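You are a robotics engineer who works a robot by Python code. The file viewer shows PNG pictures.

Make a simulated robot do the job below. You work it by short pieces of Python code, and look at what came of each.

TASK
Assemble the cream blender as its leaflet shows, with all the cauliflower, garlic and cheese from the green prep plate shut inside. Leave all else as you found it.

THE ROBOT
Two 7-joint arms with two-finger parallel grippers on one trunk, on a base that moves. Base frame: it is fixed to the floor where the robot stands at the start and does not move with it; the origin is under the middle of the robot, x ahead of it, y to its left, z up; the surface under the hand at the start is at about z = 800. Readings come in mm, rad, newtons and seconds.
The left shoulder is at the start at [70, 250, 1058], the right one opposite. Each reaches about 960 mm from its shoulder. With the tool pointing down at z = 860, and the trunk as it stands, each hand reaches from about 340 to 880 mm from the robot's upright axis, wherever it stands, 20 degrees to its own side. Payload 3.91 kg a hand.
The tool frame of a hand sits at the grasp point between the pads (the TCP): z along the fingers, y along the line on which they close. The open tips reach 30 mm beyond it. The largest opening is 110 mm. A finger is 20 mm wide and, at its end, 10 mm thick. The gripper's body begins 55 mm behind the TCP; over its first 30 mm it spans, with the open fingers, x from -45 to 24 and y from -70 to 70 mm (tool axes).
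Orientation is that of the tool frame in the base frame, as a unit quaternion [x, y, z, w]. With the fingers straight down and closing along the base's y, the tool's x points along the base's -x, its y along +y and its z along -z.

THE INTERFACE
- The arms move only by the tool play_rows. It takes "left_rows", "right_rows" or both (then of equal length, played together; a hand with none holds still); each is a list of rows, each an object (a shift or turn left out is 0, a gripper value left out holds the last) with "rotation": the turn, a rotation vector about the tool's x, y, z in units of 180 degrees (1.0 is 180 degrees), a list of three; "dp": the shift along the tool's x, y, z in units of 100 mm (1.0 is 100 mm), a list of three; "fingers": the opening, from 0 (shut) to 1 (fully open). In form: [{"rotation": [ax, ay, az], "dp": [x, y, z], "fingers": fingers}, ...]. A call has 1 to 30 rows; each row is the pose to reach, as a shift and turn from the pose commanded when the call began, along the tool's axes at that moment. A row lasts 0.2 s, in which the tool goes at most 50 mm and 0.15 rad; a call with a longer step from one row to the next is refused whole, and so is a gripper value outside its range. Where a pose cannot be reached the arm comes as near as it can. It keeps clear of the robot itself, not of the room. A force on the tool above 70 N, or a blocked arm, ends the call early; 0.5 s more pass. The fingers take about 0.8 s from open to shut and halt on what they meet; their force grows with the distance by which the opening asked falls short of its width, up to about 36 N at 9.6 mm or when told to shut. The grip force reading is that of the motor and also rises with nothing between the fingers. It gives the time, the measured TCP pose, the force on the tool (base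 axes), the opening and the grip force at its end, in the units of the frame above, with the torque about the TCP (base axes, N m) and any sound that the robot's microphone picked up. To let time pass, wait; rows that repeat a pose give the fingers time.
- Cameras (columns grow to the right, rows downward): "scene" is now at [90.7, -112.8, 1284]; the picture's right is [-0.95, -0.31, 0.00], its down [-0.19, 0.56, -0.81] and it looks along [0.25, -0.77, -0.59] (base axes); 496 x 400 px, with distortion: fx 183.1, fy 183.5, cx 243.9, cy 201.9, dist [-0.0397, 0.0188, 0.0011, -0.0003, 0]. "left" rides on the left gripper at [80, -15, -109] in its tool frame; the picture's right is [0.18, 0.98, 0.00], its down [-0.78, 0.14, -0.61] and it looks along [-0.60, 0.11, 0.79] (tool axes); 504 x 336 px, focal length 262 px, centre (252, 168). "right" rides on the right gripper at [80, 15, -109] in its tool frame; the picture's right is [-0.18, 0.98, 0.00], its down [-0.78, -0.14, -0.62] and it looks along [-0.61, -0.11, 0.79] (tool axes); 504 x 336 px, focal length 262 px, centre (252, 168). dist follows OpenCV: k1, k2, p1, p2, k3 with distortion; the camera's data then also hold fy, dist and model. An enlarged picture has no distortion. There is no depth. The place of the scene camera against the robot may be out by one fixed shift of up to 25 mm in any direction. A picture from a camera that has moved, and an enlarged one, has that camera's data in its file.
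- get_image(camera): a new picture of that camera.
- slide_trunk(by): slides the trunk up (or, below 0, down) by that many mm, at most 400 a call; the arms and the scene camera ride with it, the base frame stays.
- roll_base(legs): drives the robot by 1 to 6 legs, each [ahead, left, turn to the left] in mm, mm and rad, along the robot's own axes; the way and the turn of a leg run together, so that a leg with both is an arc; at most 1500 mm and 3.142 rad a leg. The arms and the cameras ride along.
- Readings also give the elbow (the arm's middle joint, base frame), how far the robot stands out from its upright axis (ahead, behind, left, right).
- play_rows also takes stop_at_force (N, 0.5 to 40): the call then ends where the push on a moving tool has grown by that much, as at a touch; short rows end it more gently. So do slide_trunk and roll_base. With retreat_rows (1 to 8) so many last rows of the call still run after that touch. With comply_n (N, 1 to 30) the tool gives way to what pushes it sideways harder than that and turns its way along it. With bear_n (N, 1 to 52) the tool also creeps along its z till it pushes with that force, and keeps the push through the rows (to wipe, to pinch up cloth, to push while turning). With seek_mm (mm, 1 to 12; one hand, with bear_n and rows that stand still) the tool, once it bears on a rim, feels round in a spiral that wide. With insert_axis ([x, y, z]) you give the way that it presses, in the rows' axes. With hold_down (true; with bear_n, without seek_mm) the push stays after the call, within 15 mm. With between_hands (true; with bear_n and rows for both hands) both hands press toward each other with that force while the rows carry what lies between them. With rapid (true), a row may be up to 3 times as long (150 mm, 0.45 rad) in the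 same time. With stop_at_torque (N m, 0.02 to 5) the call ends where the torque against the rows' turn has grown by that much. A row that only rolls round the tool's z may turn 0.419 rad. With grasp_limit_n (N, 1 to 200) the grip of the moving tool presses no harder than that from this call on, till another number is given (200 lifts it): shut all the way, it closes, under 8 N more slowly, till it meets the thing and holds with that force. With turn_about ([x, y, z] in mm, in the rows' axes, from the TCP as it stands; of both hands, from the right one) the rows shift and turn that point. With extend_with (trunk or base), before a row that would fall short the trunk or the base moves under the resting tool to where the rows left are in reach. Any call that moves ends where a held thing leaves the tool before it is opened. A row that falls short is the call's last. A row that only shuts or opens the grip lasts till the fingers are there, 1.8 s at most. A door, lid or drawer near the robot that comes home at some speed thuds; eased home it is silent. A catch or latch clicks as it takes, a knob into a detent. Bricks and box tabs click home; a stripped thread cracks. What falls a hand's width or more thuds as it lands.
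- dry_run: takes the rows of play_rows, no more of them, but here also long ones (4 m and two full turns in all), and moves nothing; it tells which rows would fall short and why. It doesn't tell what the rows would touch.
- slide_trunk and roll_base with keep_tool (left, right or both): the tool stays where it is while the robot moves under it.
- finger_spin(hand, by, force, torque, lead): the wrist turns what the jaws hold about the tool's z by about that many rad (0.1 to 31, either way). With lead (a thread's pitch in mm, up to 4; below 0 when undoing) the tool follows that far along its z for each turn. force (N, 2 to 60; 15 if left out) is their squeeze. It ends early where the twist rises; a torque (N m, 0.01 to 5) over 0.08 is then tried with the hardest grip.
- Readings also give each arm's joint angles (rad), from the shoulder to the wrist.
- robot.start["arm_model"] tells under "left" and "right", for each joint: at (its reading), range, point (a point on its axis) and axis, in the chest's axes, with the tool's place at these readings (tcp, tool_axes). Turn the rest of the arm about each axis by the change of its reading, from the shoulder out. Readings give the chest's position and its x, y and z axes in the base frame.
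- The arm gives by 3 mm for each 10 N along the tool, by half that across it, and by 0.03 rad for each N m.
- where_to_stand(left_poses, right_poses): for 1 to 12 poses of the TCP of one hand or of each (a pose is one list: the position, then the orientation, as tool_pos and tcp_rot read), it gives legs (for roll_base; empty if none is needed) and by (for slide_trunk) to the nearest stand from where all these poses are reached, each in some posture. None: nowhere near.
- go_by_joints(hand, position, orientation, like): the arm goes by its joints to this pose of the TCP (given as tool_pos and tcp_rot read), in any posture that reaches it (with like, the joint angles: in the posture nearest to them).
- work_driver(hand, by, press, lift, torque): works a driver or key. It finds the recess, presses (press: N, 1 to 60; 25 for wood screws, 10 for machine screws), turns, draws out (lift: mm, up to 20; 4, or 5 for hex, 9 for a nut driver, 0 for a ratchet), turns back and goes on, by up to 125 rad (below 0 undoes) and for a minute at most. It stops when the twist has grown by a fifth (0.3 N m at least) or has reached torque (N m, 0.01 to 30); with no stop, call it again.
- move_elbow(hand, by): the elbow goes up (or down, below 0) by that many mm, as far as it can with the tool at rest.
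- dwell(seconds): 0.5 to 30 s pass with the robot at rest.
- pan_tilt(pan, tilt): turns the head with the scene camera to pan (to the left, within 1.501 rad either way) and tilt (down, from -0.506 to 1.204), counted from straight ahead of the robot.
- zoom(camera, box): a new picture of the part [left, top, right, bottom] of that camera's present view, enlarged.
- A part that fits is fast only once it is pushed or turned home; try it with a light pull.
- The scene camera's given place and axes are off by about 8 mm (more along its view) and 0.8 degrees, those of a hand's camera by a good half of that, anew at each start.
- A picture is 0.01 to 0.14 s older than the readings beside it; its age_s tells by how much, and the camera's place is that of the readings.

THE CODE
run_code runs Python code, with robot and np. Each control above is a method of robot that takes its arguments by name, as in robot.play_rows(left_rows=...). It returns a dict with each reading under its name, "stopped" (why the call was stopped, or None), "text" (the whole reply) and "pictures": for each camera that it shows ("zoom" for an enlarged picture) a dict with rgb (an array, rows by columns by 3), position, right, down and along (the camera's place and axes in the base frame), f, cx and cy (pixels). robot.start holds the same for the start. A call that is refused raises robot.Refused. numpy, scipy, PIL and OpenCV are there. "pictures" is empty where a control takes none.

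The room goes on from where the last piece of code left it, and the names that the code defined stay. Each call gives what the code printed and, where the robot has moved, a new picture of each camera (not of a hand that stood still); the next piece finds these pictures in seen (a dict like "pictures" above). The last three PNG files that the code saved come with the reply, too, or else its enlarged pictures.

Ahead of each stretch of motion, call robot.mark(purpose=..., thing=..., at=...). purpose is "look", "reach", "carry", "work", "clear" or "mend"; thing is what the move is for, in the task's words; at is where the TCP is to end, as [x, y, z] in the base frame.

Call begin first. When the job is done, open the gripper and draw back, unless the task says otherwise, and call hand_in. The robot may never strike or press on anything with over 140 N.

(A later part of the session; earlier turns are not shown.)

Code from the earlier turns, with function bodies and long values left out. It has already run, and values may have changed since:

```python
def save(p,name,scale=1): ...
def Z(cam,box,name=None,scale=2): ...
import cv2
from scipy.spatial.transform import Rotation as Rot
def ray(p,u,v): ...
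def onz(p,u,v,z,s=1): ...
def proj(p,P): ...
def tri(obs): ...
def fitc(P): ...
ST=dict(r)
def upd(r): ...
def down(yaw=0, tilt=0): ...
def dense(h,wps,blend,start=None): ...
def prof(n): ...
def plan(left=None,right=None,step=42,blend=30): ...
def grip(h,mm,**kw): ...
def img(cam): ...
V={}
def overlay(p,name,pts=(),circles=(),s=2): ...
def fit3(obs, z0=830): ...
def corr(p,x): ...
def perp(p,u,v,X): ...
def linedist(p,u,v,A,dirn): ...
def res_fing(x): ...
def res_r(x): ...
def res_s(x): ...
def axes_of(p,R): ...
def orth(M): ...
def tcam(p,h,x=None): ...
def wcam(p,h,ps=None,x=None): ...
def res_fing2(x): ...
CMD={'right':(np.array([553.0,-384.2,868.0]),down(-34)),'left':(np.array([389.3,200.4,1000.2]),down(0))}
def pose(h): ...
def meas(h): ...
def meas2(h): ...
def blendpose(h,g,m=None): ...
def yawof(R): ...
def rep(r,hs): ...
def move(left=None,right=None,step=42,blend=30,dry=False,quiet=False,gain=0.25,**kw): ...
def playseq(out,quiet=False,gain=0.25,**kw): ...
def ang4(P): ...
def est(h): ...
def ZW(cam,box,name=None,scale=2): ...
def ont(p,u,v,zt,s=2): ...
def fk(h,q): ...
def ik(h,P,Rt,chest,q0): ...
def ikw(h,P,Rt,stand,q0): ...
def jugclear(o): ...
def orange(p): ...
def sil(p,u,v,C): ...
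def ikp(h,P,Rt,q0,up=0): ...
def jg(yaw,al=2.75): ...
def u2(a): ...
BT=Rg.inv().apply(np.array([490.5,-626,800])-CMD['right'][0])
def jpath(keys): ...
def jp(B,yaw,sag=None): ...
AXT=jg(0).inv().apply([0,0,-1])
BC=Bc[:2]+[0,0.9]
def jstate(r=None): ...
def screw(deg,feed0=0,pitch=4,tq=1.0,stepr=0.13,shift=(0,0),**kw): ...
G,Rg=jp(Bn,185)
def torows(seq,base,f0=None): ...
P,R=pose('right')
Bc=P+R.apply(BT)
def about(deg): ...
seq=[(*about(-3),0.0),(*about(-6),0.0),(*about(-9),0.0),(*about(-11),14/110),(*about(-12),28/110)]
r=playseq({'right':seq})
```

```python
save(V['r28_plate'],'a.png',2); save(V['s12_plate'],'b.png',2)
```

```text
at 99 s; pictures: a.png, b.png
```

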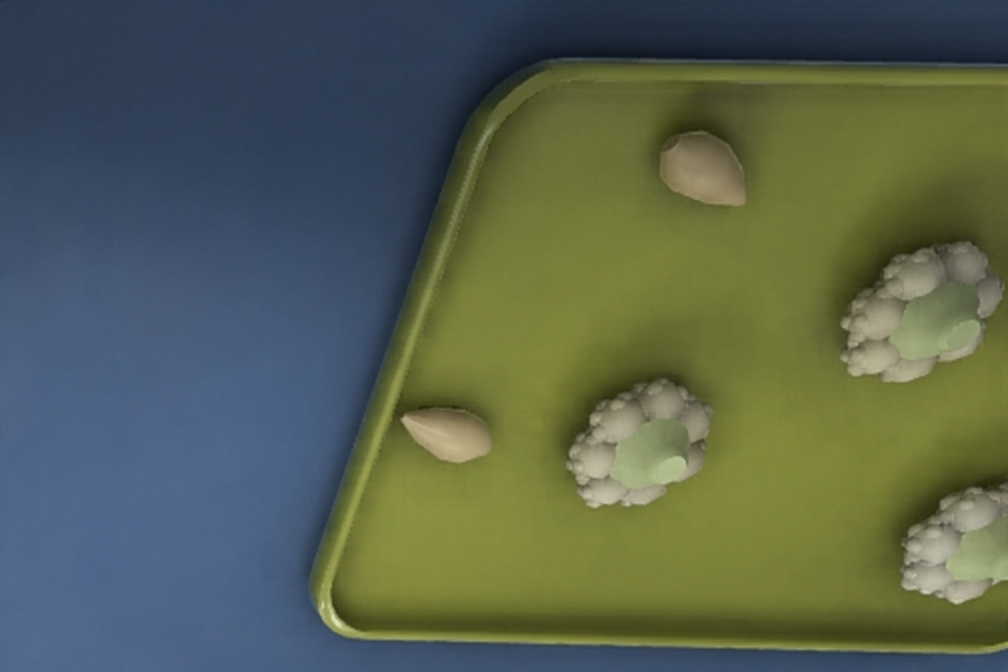

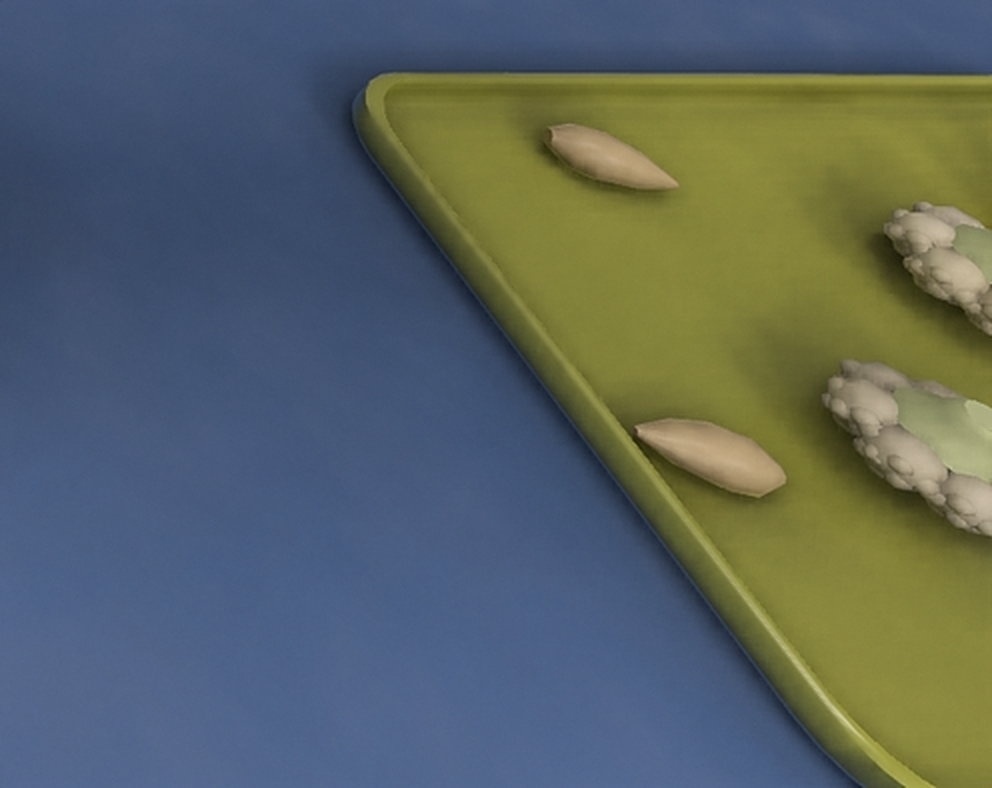

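```python
A,B,C_=V['r12_plate'],V['r28_plate'],V['r10_plate']
def t2(*o): return tri([(p,u/2,v/2) for p,u,v in o])
print('g1 tip',t2((A,492,179),(B,402,419)),'mid',t2((A,450,203),(B,455,435)),'base',t2((A,419,214),(B,490,445)))
print('g2 tip',t2((A,570,412),(B,745,204)),'mid',t2((A,612,400),(B,700,166)),'base',t2((A,644,391),(B,668,143)))
print('c1 stem',t2((A,347,346),(B,671,468)),'c2 stem',t2((A,397,507),(B,964,334)))
print('c1 head',t2((A,376,315),(B,640,443)),'c2 head',t2((A,420,473),(B,922,311)),'c3',onz(A,173,461,818,2),onz(A,143,494,843,2))
print('c1 outline',fitc([onz(B,u,v,820,2) for u,v in [(567,465),(582,425),(620,390),(665,378),(712,408),(700,465),(650,502),(590,507)]]))
print('cheese',np.array([onz(A,u,v,zz,2) for u,v,zz in [(333,575,826),(372,549,826),(428,588,826),(388,612,826),(455,547,804),(402,512,804)]]))
print('plate corners',[onz(A,u,v,812,2).round() for u,v in [(245,35),(745,335),(465,652),(40,455)]])
for nm,P,yw in [('g2',(322,-618,836),50),('g1',(251,-571,836),60),('c1',(244,-630,838),0),('c2',(274,-695,838),0),('c3',(205,-737,838),0),('ch',(283,-765,838),0)]:
    print(nm,end=' '); move(right=[((295,-250,1185),None),((340,-440,1170),down(60)),((P[0],P[1],940),down(yw)),(P,None)],dry=True)
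```

```text
g1 tip (array([ 257.479, -557.193,  809.665]), [0.2, 0.2]) mid (array([ 249.39 , -576.409,  806.426]), [0.6, 0.6]) base (array([ 241.85 , -591.993,  799.799]), [1.3, 1.3])
g2 tip (array([ 312.063, -636.883,  808.578]), [0.7, 0.7]) mid (array([ 322.595, -621.73 ,  808.349]), [1.4, 1.4]) base (array([ 329.874, -610.205,  809.278]), [1.0, 1.0])
c1 stem (array([ 244.306, -629.222,  830.904]), [0.9, 0.9]) c2 stem (array([ 278.538, -694.638,  831.143]), [0.7, 0.7])
c1 head (array([ 244.796, -629.338,  812.92 ]), [1.1, 1.1]) c2 head (array([ 278.501, -695.875,  811.908]), [1.2, 1.2]) c3 [ 204.426 -737.733  818.   ] [ 207.538 -726.039  843.   ]
c1 outline (array([ 248.03 , -624.216]), np.float64(20.56), 0.47)
cheese [[ 268.452 -754.859  826.   ]
 [ 276.385 -730.802  826.   ]
 [ 300.013 -740.397  826.   ]
 [ 291.644 -764.359  826.   ]
 [ 300.354 -740.353  804.   ]
 [ 277.391 -732.826  804.   ]]
plate corners [array([ 185., -551.,  812.]), array([ 347., -564.,  812.]), array([ 324., -792.,  812.]), array([ 163., -772.,  812.])]
g2 18 rows; every row is in reach
g1 18 rows; every row is in reach
c1 19 rows; every row is in reach
c2 19 rows; every row is in reach
c3 21 rows; every row is in reach
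ch 21 rows; every row is in reach
at 99 s; pictures: scene
```

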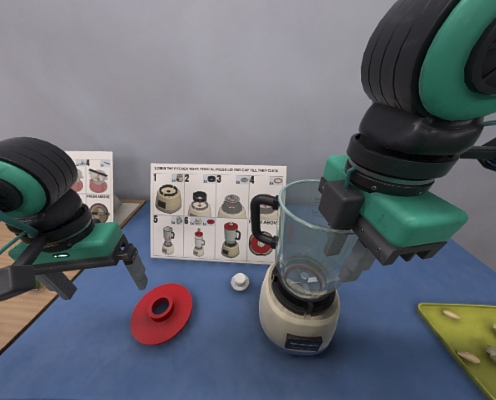

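```python
robot.mark(purpose="reach",thing="cauliflower",at=[245,-629,837])
P,R=pose('right')
r=move(right=[(P-R.apply([0,0,92]),None,28),((310,-420,1180),down(75),40),((262,-590,1010),down(62),58),((245,-629,930),down(60),58),((245,-629,895),None)],blend=22)
V['r32']=ZW('right',None,'a.png')
V['s32j']=ZW('scene',[240,160,400,330],'b.png')
```

```text
right t 104.2 yaw 60.0 zax [-0.002 -0.004 -1.   ] {'tool_pos': [245.9, -631.5, 896.5], 'wrist_force': [-0.3, -0.1, 0.9], 'torque': [-0.02, 0.01, -0.01], 'finger_gap': 57.8, 'grip_force': 0.0, 'joint angles': [1.087, 2.204, -1.21, 2.367, 1.735, -1.347, -0.801], 'elbow': [-112.6, -700.9, 1167.3]} cmd [ 245.2 -629.6  895.4]
  stopped: None ["right joints allow a turn about the tool's z of: [3.84, -2.094]"]
at 104 s; pictures: scene, right, a.png, b.png
```

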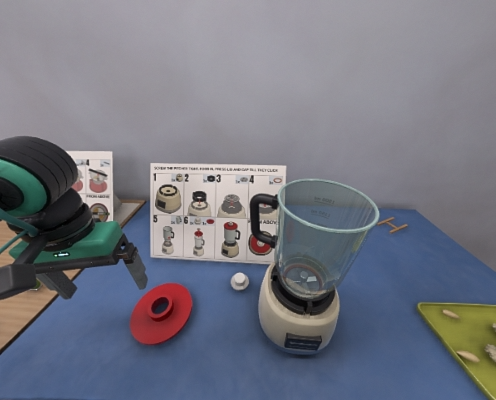

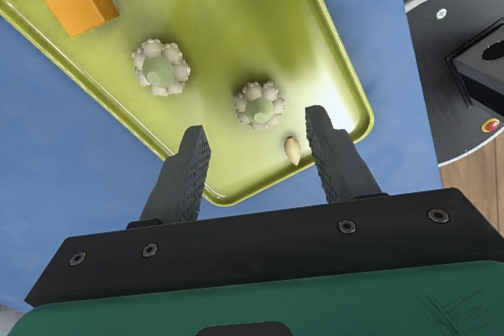

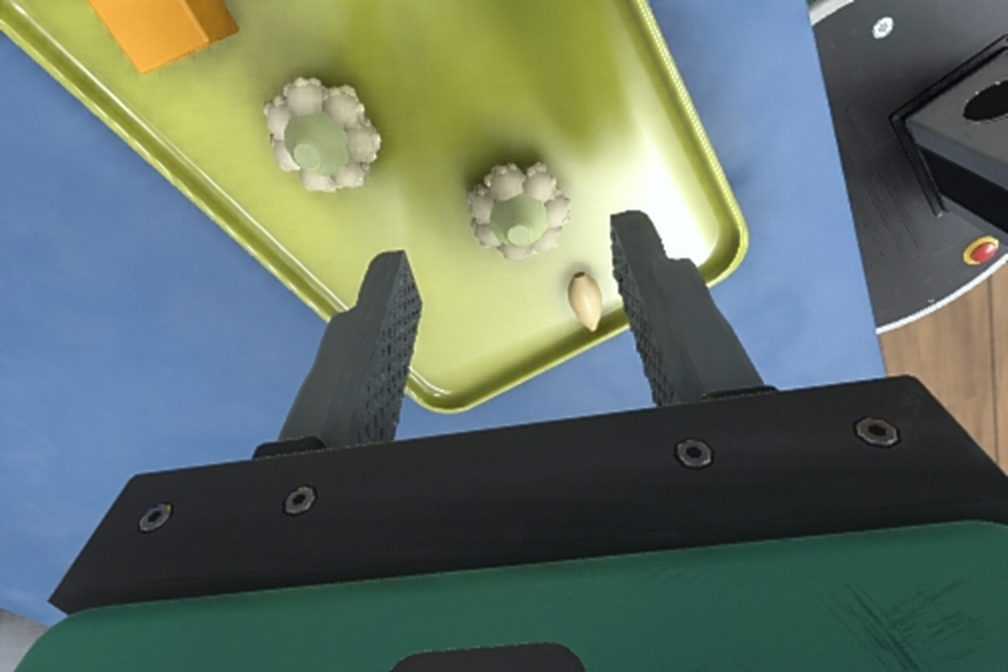

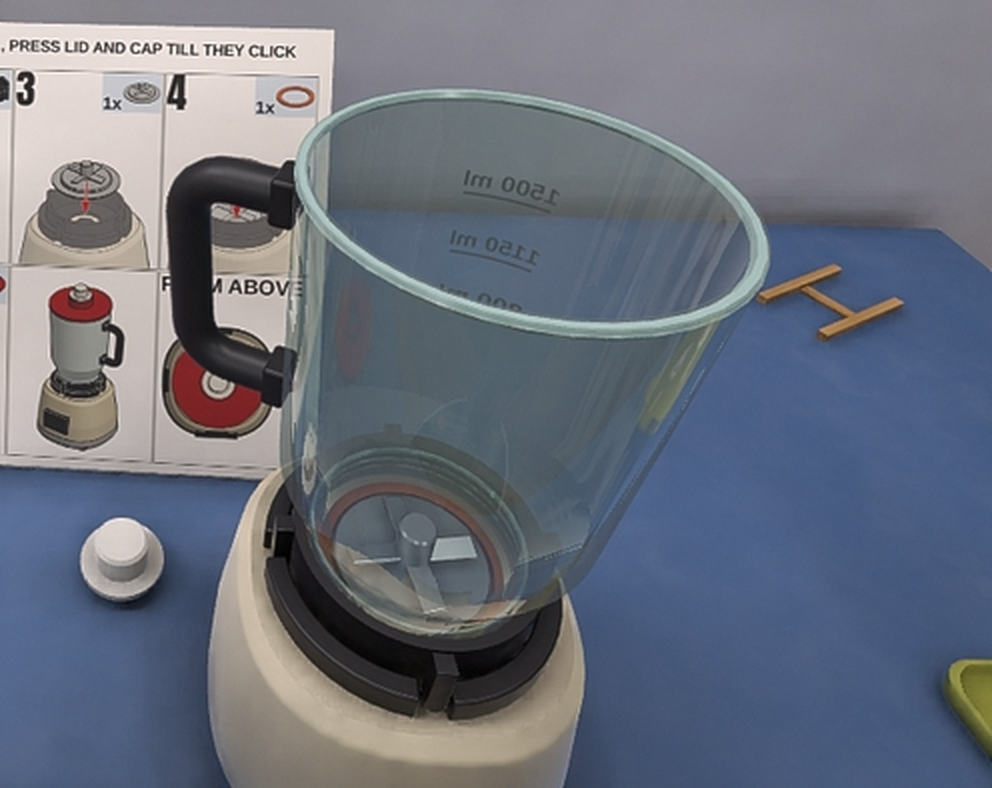

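```python
p=V['r32']; print(p['pose'][0])
print(t2((A,347,346),(B,671,468),(p,518,235)),t2((A,397,507),(B,964,334),(p,307,156)),t2((A,492,179),(B,402,419),(p,593,330)),t2((A,428,588),(p,211,43)),t2((A,372,549),(p,142,73)))
c1=fitc([onz(p,u,v,814,2) for u,v in [(467,205),(480,180),(505,163),(542,164),(570,205),(562,238),(518,261),(478,240)]]); print(c1)
c2=fitc([onz(p,u,v,814,2) for u,v in [(264,110),(300,77),(350,86),(381,140),(362,185),(320,192),(280,165)]]); print(c2)
print('g1',onz(p,581,272,809,2),onz(p,593,330,809,2),onz(p,568,297,809,2),onz(p,602,297,809,2))
CMD['right']=p['pose']
if np.linalg.norm(c1[0]-[245,-629])<6:
    r=move(right=[((*c1[0],860),down(60)),((*c1[0],836.5),None)],step=25,blend=8)
    grip('right',0,grasp_limit_n=10)
    V['r33']=ZW('right',[130,20,400,200],'a.png')
```

```text
[ 245.555 -630.026  895.701]
(array([ 246.549, -624.114,  836.792]), [1.8, 1.4, 0.6]) (array([ 280.039, -688.835,  836.598]), [1.5, 1.4, 0.5]) (array([ 258.501, -555.306,  812.644]), [0.8, 0.5, 0.4]) (array([ 291.412, -732.23 ,  824.327]), [10.6, 10.6]) (array([ 284.742, -727.282,  837.787]), [10.8, 10.8])
(array([ 247.844, -621.314]), np.float64(20.22), 0.42)
(array([ 282.024, -688.2  ]), np.float64(20.37), 0.31)
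g1 [ 246.222 -581.648  809.   ] [ 260.074 -552.601  809.   ] [ 258.018 -574.945  809.   ] [ 246.602 -565.141  809.   ]
at 104 s; pictures: none, as the robot has not moved
```

```python
r=move(right=[((246.8,-623.5,865),down(60)),((246.8,-623.5,839),None)],step=25,blend=8)
grip('right',0,grasp_limit_n=10)
V['r33']=ZW('right',None,'a.png')
```

```text
right t 105.3 yaw 60.0 zax [-0.002 -0.004 -1.   ] {'tool_pos': [247.2, -623.1, 841.2], 'wrist_force': [0.1, 0.4, 0.0], 'torque': [0.01, -0.01, -0.04], 'finger_gap': 57.8, 'grip_force': 0.1, 'joint angles': [1.035, 2.152, -1.349, 2.386, 1.595, -1.206, -0.733], 'elbow': [-90.2, -710.8, 1164.9]} cmd [ 246.9 -623.4  839.6]
  stopped: None ["right joints allow a turn about the tool's z of: [3.665, -2.269]"]
right t 107.0 yaw 60.0 zax [-0.003 -0.002 -1.   ] {'tool_pos': [245.5, -623.7, 842.2], 'wrist_force': [-1.0, -0.3, 0.1], 'torque': [-0.01, 0.01, -0.04], 'finger_gap': 36.9, 'grip_force': 7.7, 'joint angles': [1.035, 2.155, -1.349, 2.384, 1.599, -1.204, -0.738], 'elbow': [-91.1, -707.5, 1166.7]} cmd [ 246.9 -623.4  839.6]
  stopped: None ['left_mean force: [-0.06, 0.1, -0.08]', 'right_mean force: [-0.07, 0.07, 0.34]', "right joints allow a turn about the tool's z of: [3.665, -2.269]"]
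at 107 s; pictures: scene, right, a.png
```

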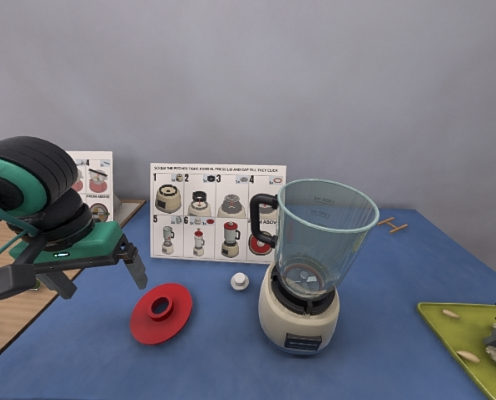

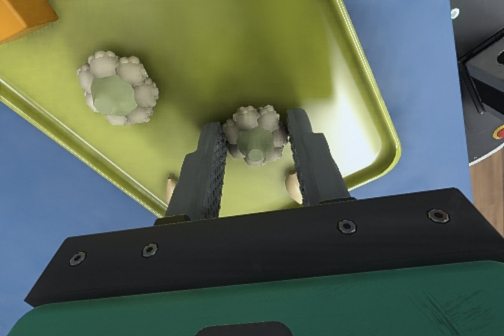

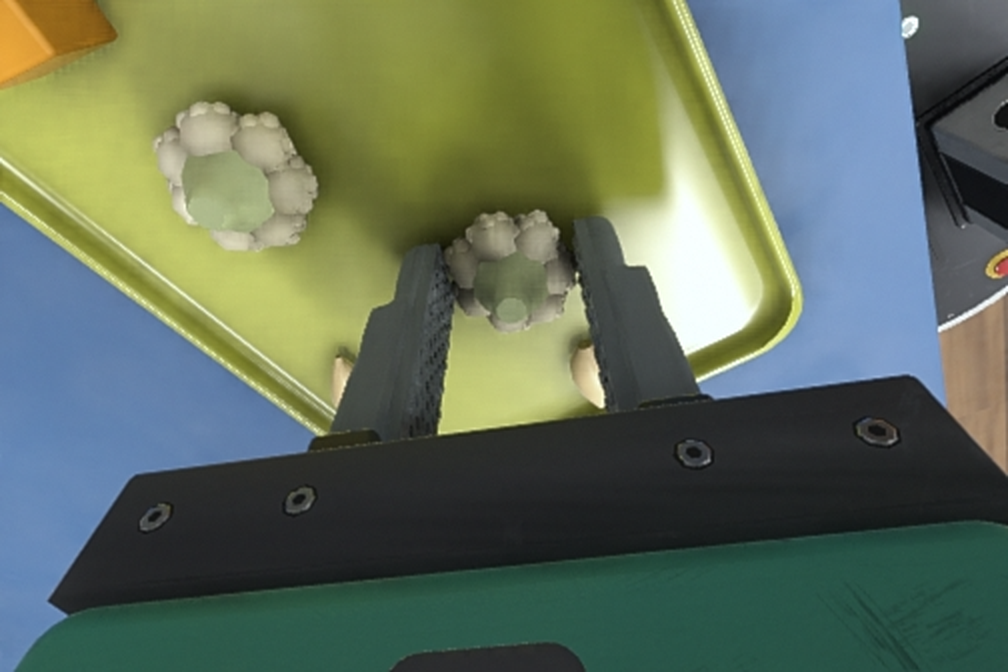

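```python
DROP=np.array([365,-250,1094.])
def to_jug(thing,yaw=60):
    P=pose('right')[0]
    w=[((P[0],P[1],P[2]+60),None),((0.45*P[0]+0.55*340,0.45*P[1]+0.55*-430,1080),None),((340,-390,1195),down(yaw)),((365,-255,1195),None),(DROP,None)]
    d=move(right=w,dry=True,blend=25)
    if 'every row' not in d['text']: return None
    robot.mark(purpose="carry",thing=thing,at=DROP.tolist())
    return move(right=w,blend=25)
def release(thing):
    g=ST['right_finger_gap']
    robot.mark(purpose="clear",thing=thing,at=[365,-255,1190])
    return grip('right',g+16)
r=to_jug("cauliflower")
if r and not r['stopped']:
    V['r34']=ZW('right',None,'a.png')
    release("cauliflower")
    ZW('scene',[240,160,400,330],'b.png')
```

```text
18 rows; every row is in reach
right t 111.9 yaw 59.6 zax [ 0.  0. -1.] {'tool_pos': [363.9, -252.3, 1094.4], 'wrist_force': [-0.2, 0.9, 0.2], 'torque': [0.0, 0.0, 0.0], 'finger_gap': 36.9, 'grip_force': 8.1, 'joint angles': [-0.525, 2.407, 1.117, 2.196, 2.349, -1.438, 0.237], 'elbow': [240.4, -598.4, 1318.2]} cmd [ 364.7 -250.6 1094.1]
  stopped: None ["right joints allow a turn about the tool's z of: [2.967, -3.491]"]
right t 112.9 yaw 59.6 zax [-0.001 -0.003 -1.   ] {'tool_pos': [364.1, -252.1, 1094.8], 'wrist_force': [0.2, 0.5, 0.0], 'torque': [0.02, 0.01, -0.03], 'finger_gap': 53.2, 'grip_force': 0.0, 'joint angles': [-0.525, 2.409, 1.117, 2.194, 2.351, -1.438, 0.237], 'elbow': [240.4, -598.4, 1318.2]} cmd [ 364.7 -250.6 1094.1]
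  stopped: None ['left_mean force: [0.0, 0.05, 0.05]', 'right_mean force: [-0.24, -0.04, -0.33]', "right joints allow a turn about the tool's z of: [2.967, -3.491]", 'heard: thud']
at 113 s; pictures: scene, right, a.png, b.png
```

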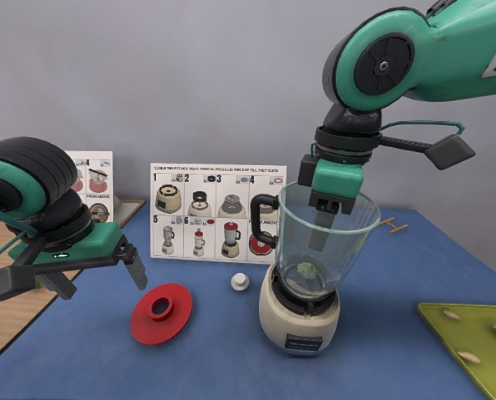

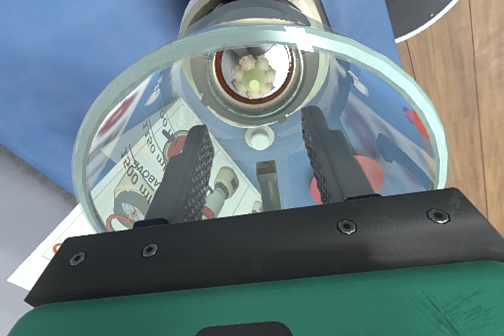

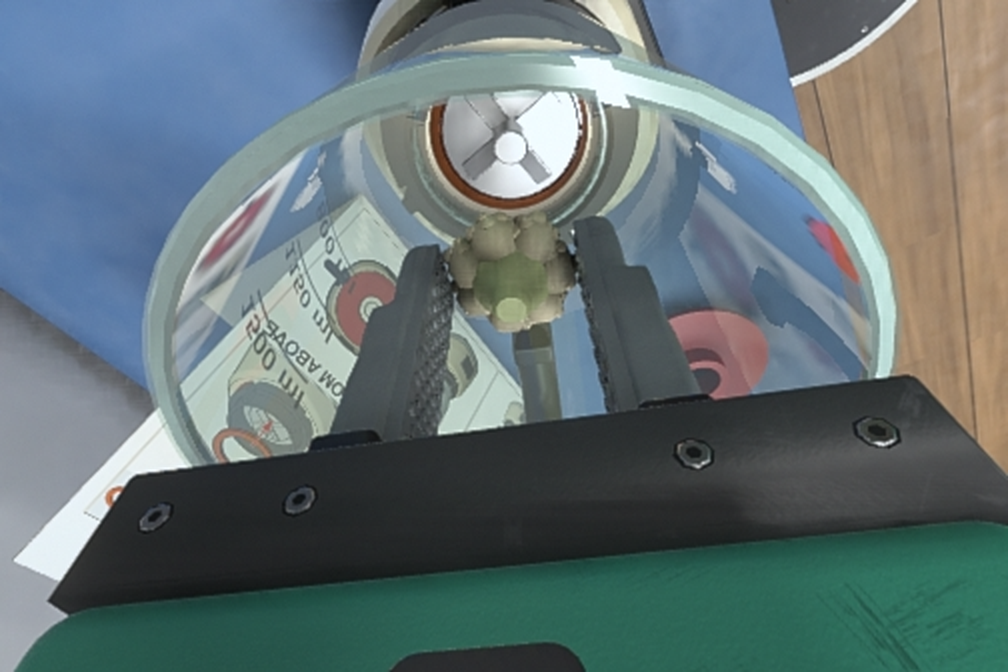

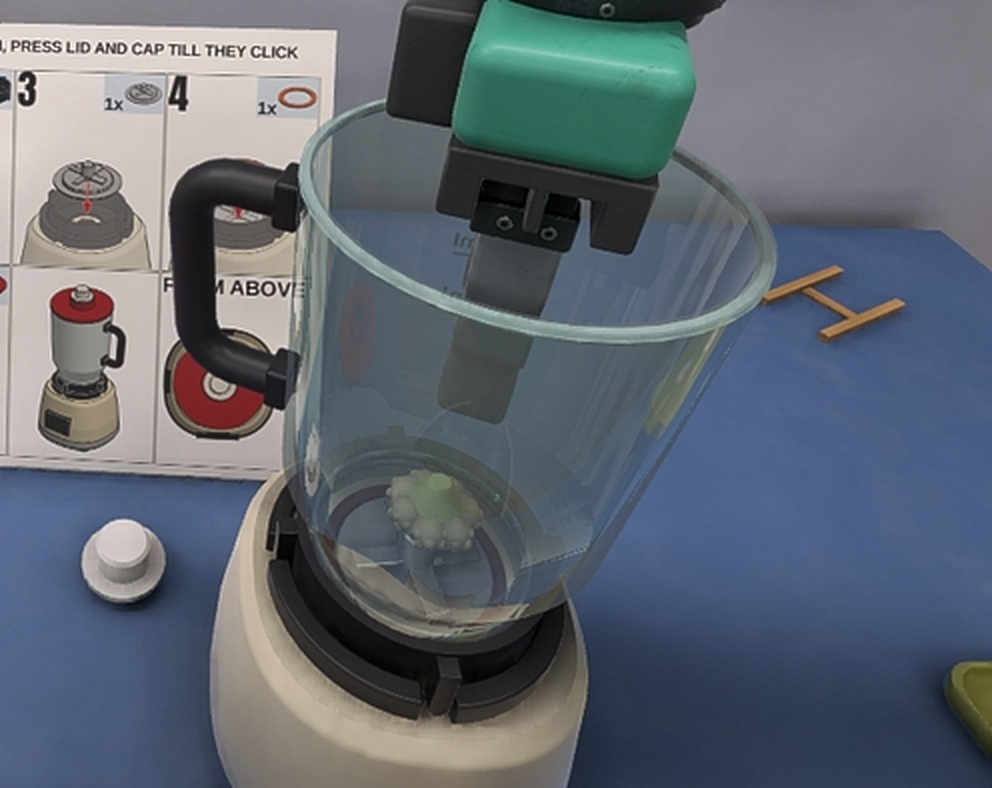

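```python
DROP[2]=1086
def to_plate(thing,xy,yaw,gap,z=895):
    P=pose('right')[0]
    w=[((P[0],P[1]-3,1195),None),((340,-390,1195),None),((0.45*xy[0]+0.55*340,0.45*xy[1]+0.55*-430,1080),down((yaw+yawof(pose('right')[1]))/2),gap),((xy[0],xy[1],z+40),down(yaw)),((xy[0],xy[1],z),None)]
    d=move(right=w,dry=True,blend=25)
    if 'every row' not in d['text']: return None
    robot.mark(purpose="reach",thing=thing,at=[xy[0],xy[1],838])
    return move(right=w,blend=25)
r=to_plate("cauliflower",(281,-690),90,56)
V['r35']=ZW('right',None,'a.png')
```

```text
18 rows; every row is in reach
right t 118.3 yaw 89.8 zax [ 0.  0. -1.] {'tool_pos': [280.9, -688.3, 896.6], 'wrist_force': [0.1, 0.2, -0.4], 'torque': [0.0, 0.01, -0.04], 'finger_gap': 56.0, 'grip_force': 0.1, 'joint angles': [1.012, 2.133, -1.176, 2.168, 1.761, -1.335, -1.447], 'elbow': [-80.6, -711.1, 1170.6]} cmd [ 281.  -689.6  895.4]
  stopped: None ["right joints allow a turn about the tool's z of: [4.887, -1.571]"]
at 118 s; pictures: scene, right, a.png
```

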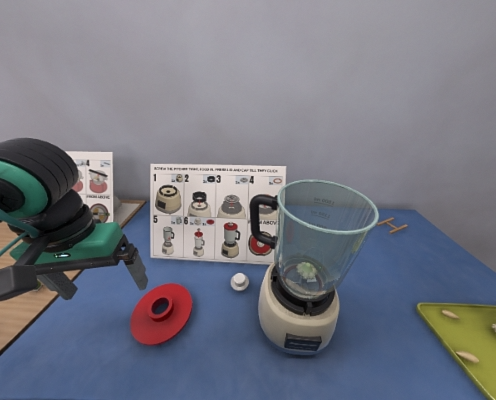

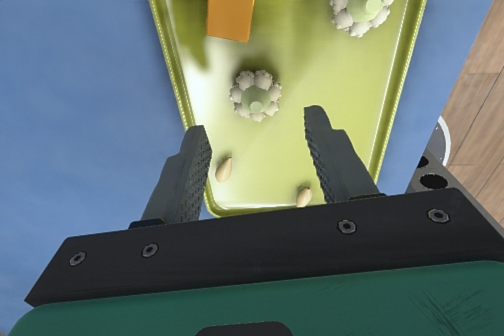

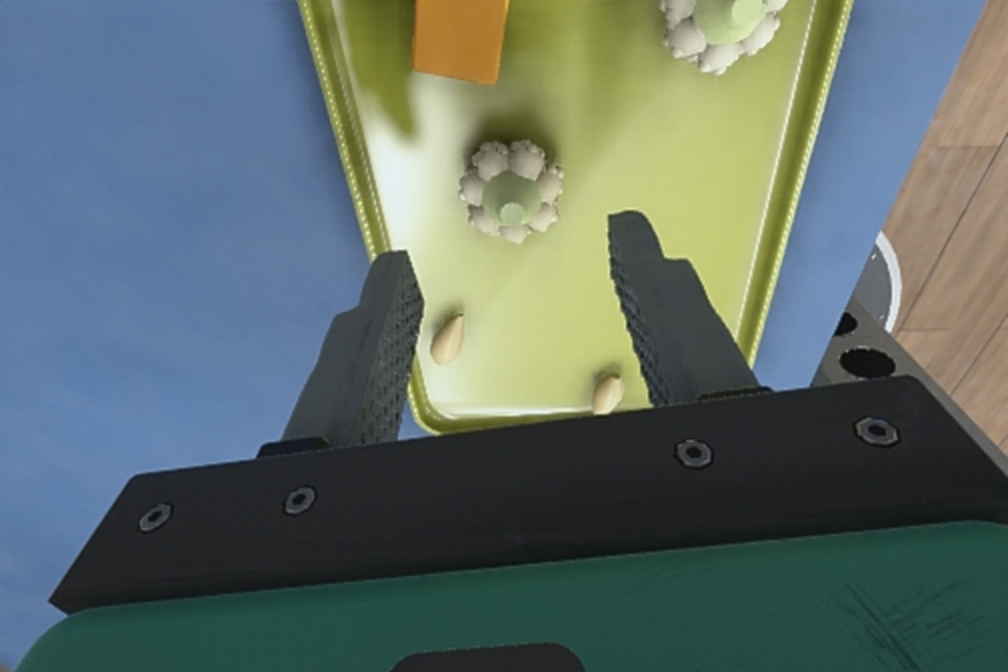

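```python
p=V['r35']; CMD['right']=p['pose']
c2=fitc([onz(p,u,v,816,2) for u,v in [(458,188),(474,153),(495,141),(530,140),(564,172),(558,215),(518,243),(472,222)]]); print('c2',c2,onz(p,512,213,835,2))
c3=fitc([onz(p,u,v,816,2) for u,v in [(660,8),(664,42),(712,74),(750,55),(779,24),(787,2)]]); print('c3',c3,onz(p,745,12,835,2))
print('cheese',onz(p,413,69,829,2),onz(p,496,84,829,2),t2((p,413,69),(V['r32'],142,73)),t2((p,496,84),(V['r32'],211,43)),t2((p,413,69),(A,428,588)),t2((p,496,84),(A,372,549)))
print('g2',onz(p,462,314,810,2),onz(p,438,365,810,2),onz(p,446,343,810,2),'g1',onz(p,607,394,810,2))
print('rim inner',onz(p,818,0,805,2),onz(p,750,300,805,2),onz(p,842,0,812,2),onz(p,764,300,812,2), 'far',onz(p,310,0,812,2),onz(p,378,240,812,2))
print('side rim',onz(A,100,475,805,2),onz(A,420,620,805,2),onz(A,85,488,812,2),onz(A,420,640,812,2))
def pick(xy,yaw,z,lim=10):
    move(right=[((*xy,z+26),down(yaw)),((*xy,z),None)],step=25,blend=8,quiet=True)
    r=grip('right',0,grasp_limit_n=lim); return r['right_finger_gap']
g=pick(c2[0],90,838)
V['r36']=ZW('right',None,'a.png')
if 30<g<45:
    r=to_jug("cauliflower",70)
    if r and not r['stopped']:
        release("cauliflower"); ZW('scene',[240,160,400,330],'b.png')
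```

```text
c2 (array([ 279.834, -689.365]), np.float64(20.14), 0.42) [ 280.207 -690.197  835.   ]
c3 (array([ 206.631, -736.397]), np.float64(19.08), 0.33) [ 207.059 -736.347  835.   ]
cheese [ 301.646 -738.687  829.   ] [ 277.951 -729.961  829.   ] (array([ 303.007, -737.444,  824.954]), [0.8, 0.8]) (array([ 279.016, -728.25 ,  825.232]), [1.2, 1.2]) (array([ 300.972, -738.366,  827.65 ]), [0.9, 0.9]) (array([ 277.274, -729.47 ,  827.025]), [0.8, 0.8])
g2 [ 312.642 -634.919  810.   ] [ 331.265 -607.423  810.   ] [ 323.97  -620.009  810.   ] g1 [ 251.637 -572.097  810.   ]
rim inner [ 173.277 -729.979  805.   ] [ 183.243 -614.436  805.   ] [ 169.397 -729.899  812.   ] [ 180.241 -618.671  812.   ] far [ 330.303 -760.356  812.   ] [ 336.876 -678.343  812.   ]
side rim [ 179.312 -780.623  805.   ] [ 302.62 -793.21  805.  ] [ 178.685 -781.306  812.   ] [ 306.711 -795.844  812.   ]
right t 121.1 yaw 89.9 zax [ 0.001  0.004 -1.   ] {'tool_pos': [279.3, -690.8, 838.4], 'wrist_force': [-0.1, 0.0, 0.2], 'torque': [-0.04, -0.02, 0.02], 'finger_gap': 37.6, 'grip_force': 7.0, 'joint angles': [0.995, 2.091, -1.326, 2.162, 1.663, -1.197, -1.429], 'elbow': [-67.7, -718.1, 1163.3]} cmd [ 279.6 -689.7  838.2]
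  stopped: None ['left_mean force: [0.17, -0.15, -0.06]', 'right_mean force: [-0.26, 0.02, -0.09]', "right joints allow a turn about the tool's z of: [4.363, -1.571]"]
20 rows; every row is in reach
right t 126.3 yaw 70.2 zax [ 0.001 -0.002 -1.   ] {'tool_pos': [365.1, -249.7, 1085.4], 'wrist_force': [-0.2, 0.3, 0.0], 'torque': [0.01, 0.02, -0.01], 'finger_gap': 37.0, 'grip_force': 6.3, 'joint angles': [-0.52, 2.423, 1.093, 2.206, 2.342, -1.408, 0.054], 'elbow': [242.8, -598.5, 1322.5]} cmd [ 365.  -249.9 1085.8]
  stopped: None ["right joints allow a turn about the tool's z of: [3.142, -3.316]"]
right t 126.9 yaw 70.2 zax [ 0.001 -0.002 -1.   ] {'tool_pos': [364.8, -249.9, 1086.4], 'wrist_force': [0.2, 0.1, 0.1], 'torque': [-0.01, 0.01, 0.01], 'finger_gap': 53.3, 'grip_force': 0.1, 'joint angles': [-0.52, 2.421, 1.093, 2.206, 2.342, -1.408, 0.052], 'elbow': [239.7, -600.2, 1322.2]} cmd [ 365.  -249.9 1085.8]
  stopped: None ['left_mean force: [0.65, 0.07, -0.08]', 'right_mean force: [0.11, -0.08, 0.28]', "right joints allow a turn about the tool's z of: [3.142, -3.316]"]
at 127 s; pictures: scene, right, a.png, b.png
```

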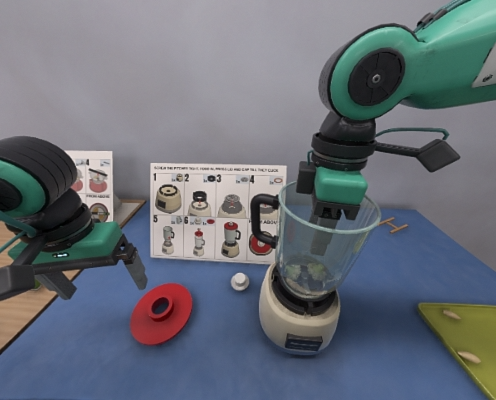

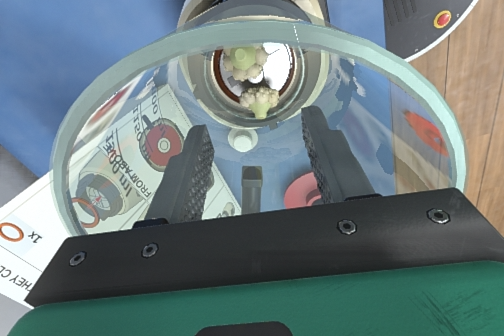

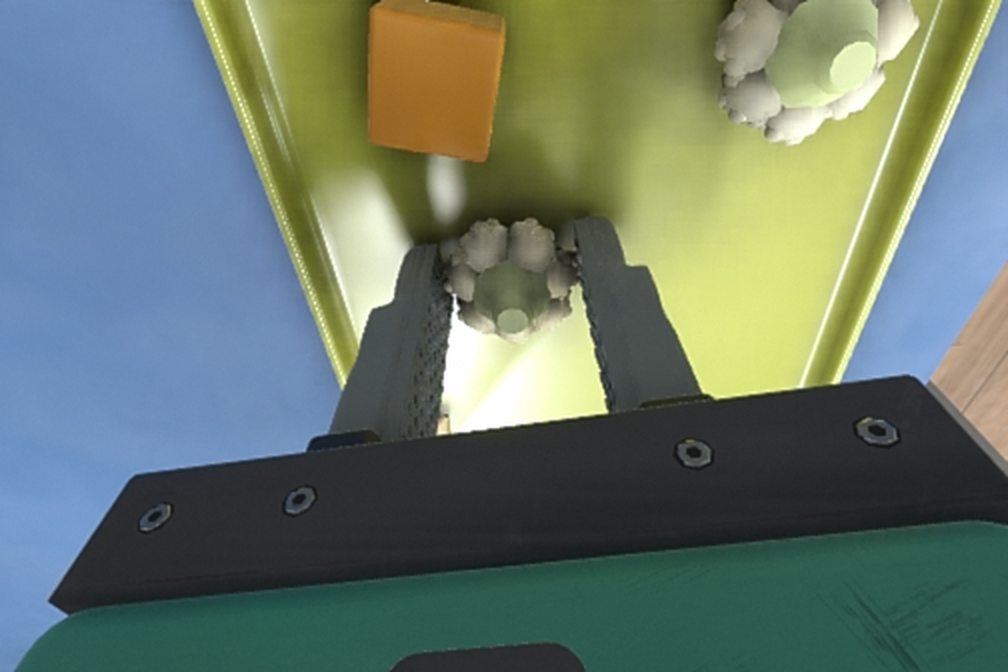

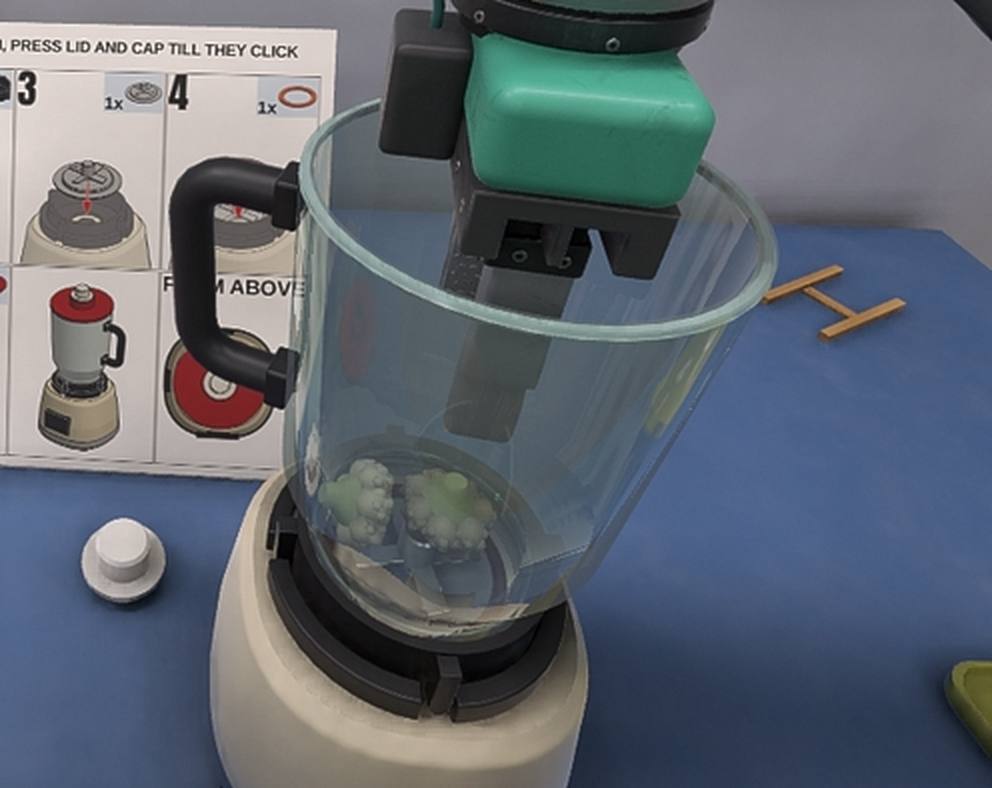

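```python
r=to_plate("cauliflower",(206.7,-736.5),28,52)
V['r37']=ZW('right',None); p=V['r37']
overlay(p,'a.png',[np.array([206.7,-736.5,808])+down(28).apply([x,y,0]) for x in(-10,10) for y in (-36,-26,26,36)],[(206.7,-736.5,816,20)])
```

```text
20 rows; every row is in reach
right t 132.9 yaw 27.9 zax [ 0.002 -0.001 -1.   ] {'tool_pos': [204.4, -737.4, 894.4], 'wrist_force': [0.5, 0.2, 0.0], 'torque': [0.04, -0.02, 0.03], 'finger_gap': 53.3, 'grip_force': 0.0, 'joint angles': [1.166, 2.314, -1.36, 2.138, 1.751, -1.347, -0.604], 'elbow': [-154.9, -671.9, 1163.2]} cmd [ 206.1 -736.7  894.8]
  stopped: None ["right joints allow a turn about the tool's z of: [4.014, -2.269]"]
at 133 s; pictures: scene, right, a.png
```

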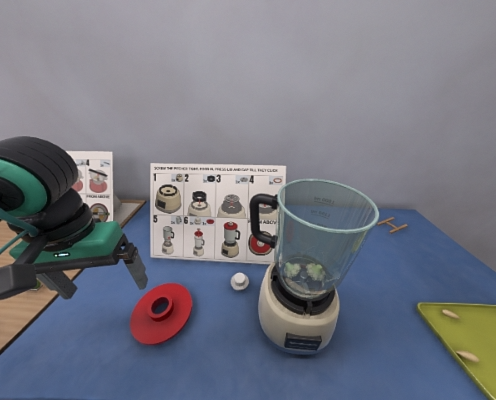

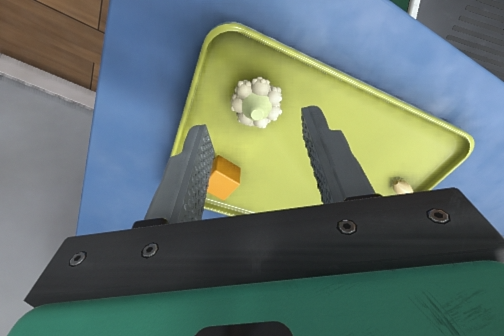

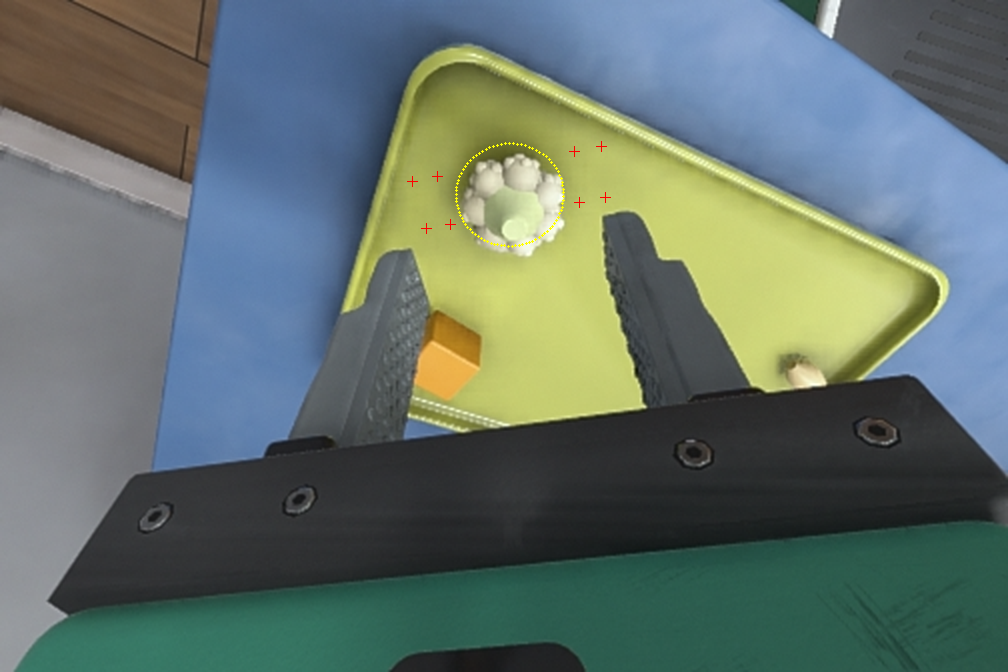

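```python
CMD['right']=p['pose']
c=onz(p,514,205,818,2); print(c)
g=pick(c[:2],28,838)
if 30<g<45:
    r=to_jug("cauliflower",55)
    if r and not r['stopped']:
        release("cauliflower"); ZW('scene',[240,160,400,330],'b.png')
        r=to_plate("garlic",(323.5,-621),56,34,z=885)
        p=V['r38']=ZW('right',[130,20,400,200])
        overlay(p,'a.png',[np.array([323.5,-621,808])+down(56).apply([x,y,0]) for x in(-10,10) for y in (-27,-17,17,27)]+[(323.5,-621,811)])
```

```text
[ 207.968 -734.53   818.   ]
right t 135.5 yaw 27.9 zax [ 0.006 -0.    -1.   ] {'tool_pos': [207.9, -733.4, 837.6], 'wrist_force': [0.2, 0.5, 0.7], 'torque': [0.01, 0.0, 0.02], 'finger_gap': 37.6, 'grip_force': 6.9, 'joint angles': [1.173, 2.264, -1.513, 2.142, 1.651, -1.218, -0.564], 'elbow': [-139.7, -684.0, 1153.0]} cmd [ 208.1 -734.2  837.9]
  stopped: None ['left_mean force: [0.11, 0.11, -0.12]', 'right_mean force: [-0.18, -0.16, 0.35]', "right joints allow a turn about the tool's z of: [3.491, -2.443]"]
21 rows; every row is in reach
right t 140.8 yaw 55.3 zax [-0.     0.004 -1.   ] {'tool_pos': [363.6, -252.4, 1086.0], 'wrist_force': [0.4, 0.3, 0.2], 'torque': [0.03, 0.02, -0.01], 'finger_gap': 37.6, 'grip_force': 7.0, 'joint angles': [-0.517, 2.412, 1.086, 2.21, 2.344, -1.407, 0.307], 'elbow': [239.0, -600.4, 1323.7]} cmd [ 364.6 -250.6 1086. ]
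  stopped: None ["right joints allow a turn about the tool's z of: [2.793, -3.491]"]
right t 141.4 yaw 55.3 zax [-0.002  0.004 -1.   ] {'tool_pos': [363.7, -252.2, 1086.1], 'wrist_force': [0.4, 0.4, 0.0], 'torque': [-0.02, -0.01, 0.0], 'finger_gap': 53.3, 'grip_force': 0.0, 'joint angles': [-0.517, 2.414, 1.086, 2.21, 2.346, -1.407, 0.305], 'elbow': [238.4, -600.4, 1324.0]} cmd [ 364.6 -250.6 1086. ]
  stopped: None ['left_mean force: [-0.13, 0.03, -0.1]', 'right_mean force: [-0.07, -0.05, -0.08]', "right joints allow a turn about the tool's z of: [2.793, -3.491]"]
17 rows; every row is in reach
right t 147.5 yaw 55.7 zax [ 0.  0. -1.] {'tool_pos': [322.5, -621.1, 885.3], 'wrist_force': [0.6, -0.1, 0.0], 'torque': [0.0, -0.03, 0.01], 'finger_gap': 36.1, 'grip_force': 0.0, 'joint angles': [0.834, 2.004, -0.99, 2.248, 1.733, -1.311, -0.613], 'elbow': [-22.6, -731.0, 1170.0]} cmd [ 323.2 -621.   885.1]
  stopped: None ["right joints allow a turn about the tool's z of: [3.665, -2.269]"]
at 147 s; pictures: scene, right, b.png, a.png
```

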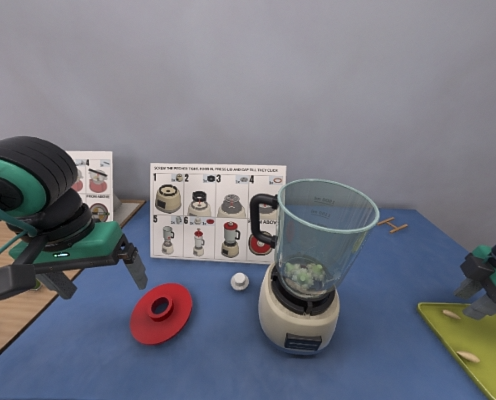

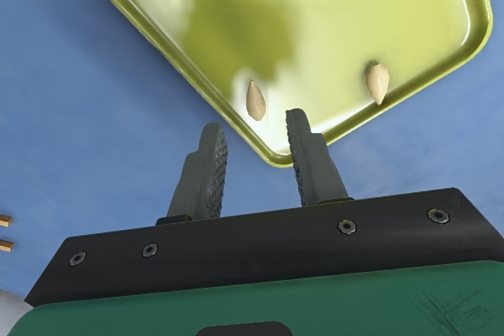

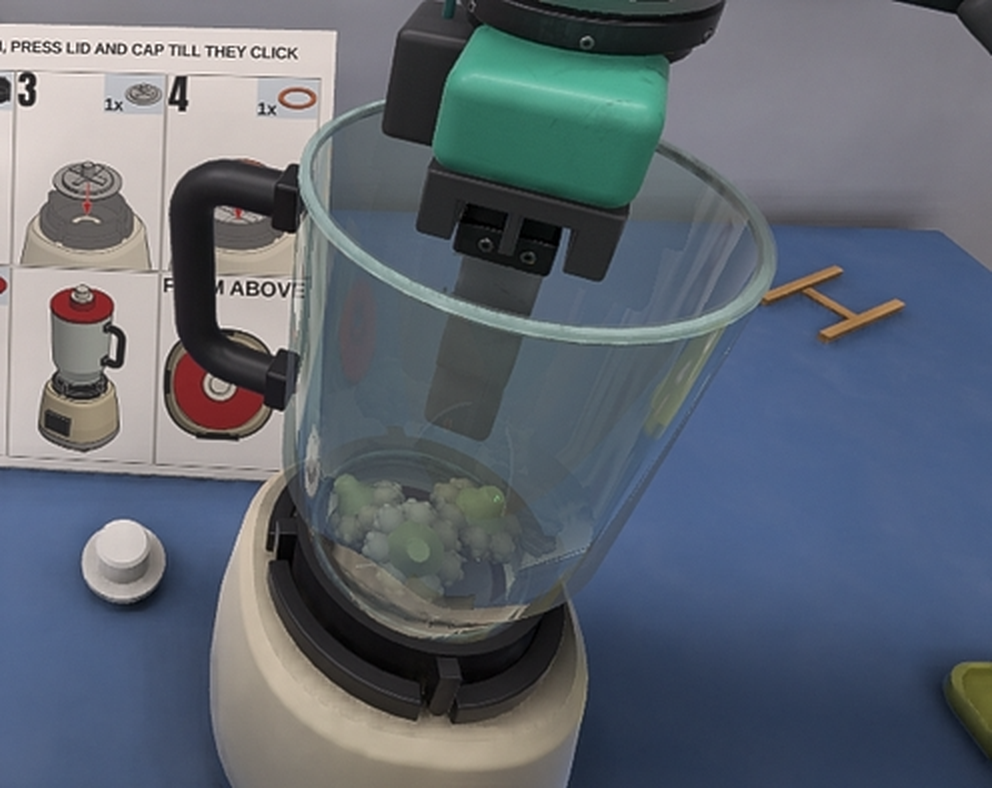

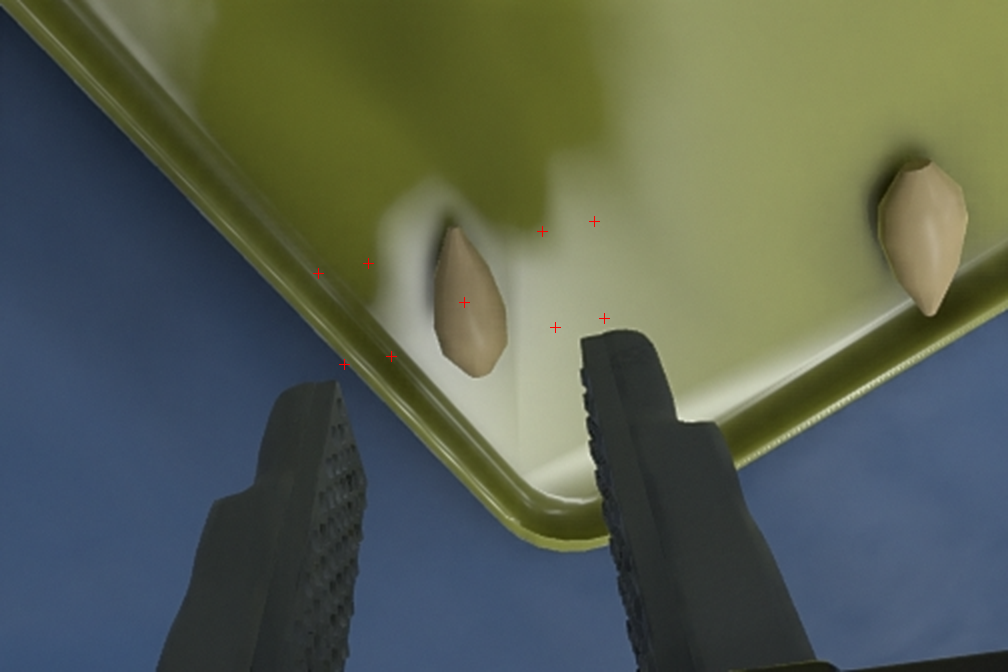

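```python
def ortho(p,x0,x1,y0,y1,z,s=8):
    xs=np.arange(x1,x0,-1/s);ys=np.arange(y1,y0,-1/s);X,Y=np.meshgrid(xs,ys,indexing='ij')
    uv=proj(p,np.c_[X.ravel(),Y.ravel(),np.full(X.size,z)]).reshape(*X.shape,2).astype(np.float32)-0.5
    return cv2.remap(np.asarray(p['rgb']).astype(np.uint8),uv[...,0],uv[...,1],cv2.INTER_CUBIC)
V['s38']=ZW('scene',[410,290,475,340],'b.png')
V['r38z']=ZW('right',[195,60,315,175],'a.png')
p=V['r38']
print('g2 tip',t2((A,570,412),(B,745,204),(p,454,226),(V['r35'],462,314)),'mid',t2((A,612,400),(B,700,166),(p,470,315),(V['r35'],446,343)))
print('g1 tip',t2((A,492,179),(B,402,419),(p,930,315),(V['r32'],593,330)),'mid',t2((A,450,203),(B,455,435),(p,923,222),(V['r32'],585,297)))
print('g1 tip',t2((p,930,315),(V['r32'],593,330)),'mid',t2((p,923,222),(V['r32'],585,297)))
```

```text
g2 tip (array([ 312.896, -634.454,  811.269]), [1.3, 0.5, 1.7, 1.2]) mid (array([ 323.513, -619.52 ,  811.049]), [2.0, 1.0, 1.4, 1.1])
g1 tip (array([ 258.919, -555.248,  812.657]), [1.2, 0.3, 1.2, 0.1]) mid (array([ 251.38 , -572.481,  812.02 ]), [1.5, 1.1, 0.6, 0.5])
g1 tip (array([ 259.897, -553.068,  809.507]), [0.1, 0.1]) mid (array([ 251.776, -571.57 ,  810.775]), [0.4, 0.4])
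at 147 s; pictures: b.png, a.png
```

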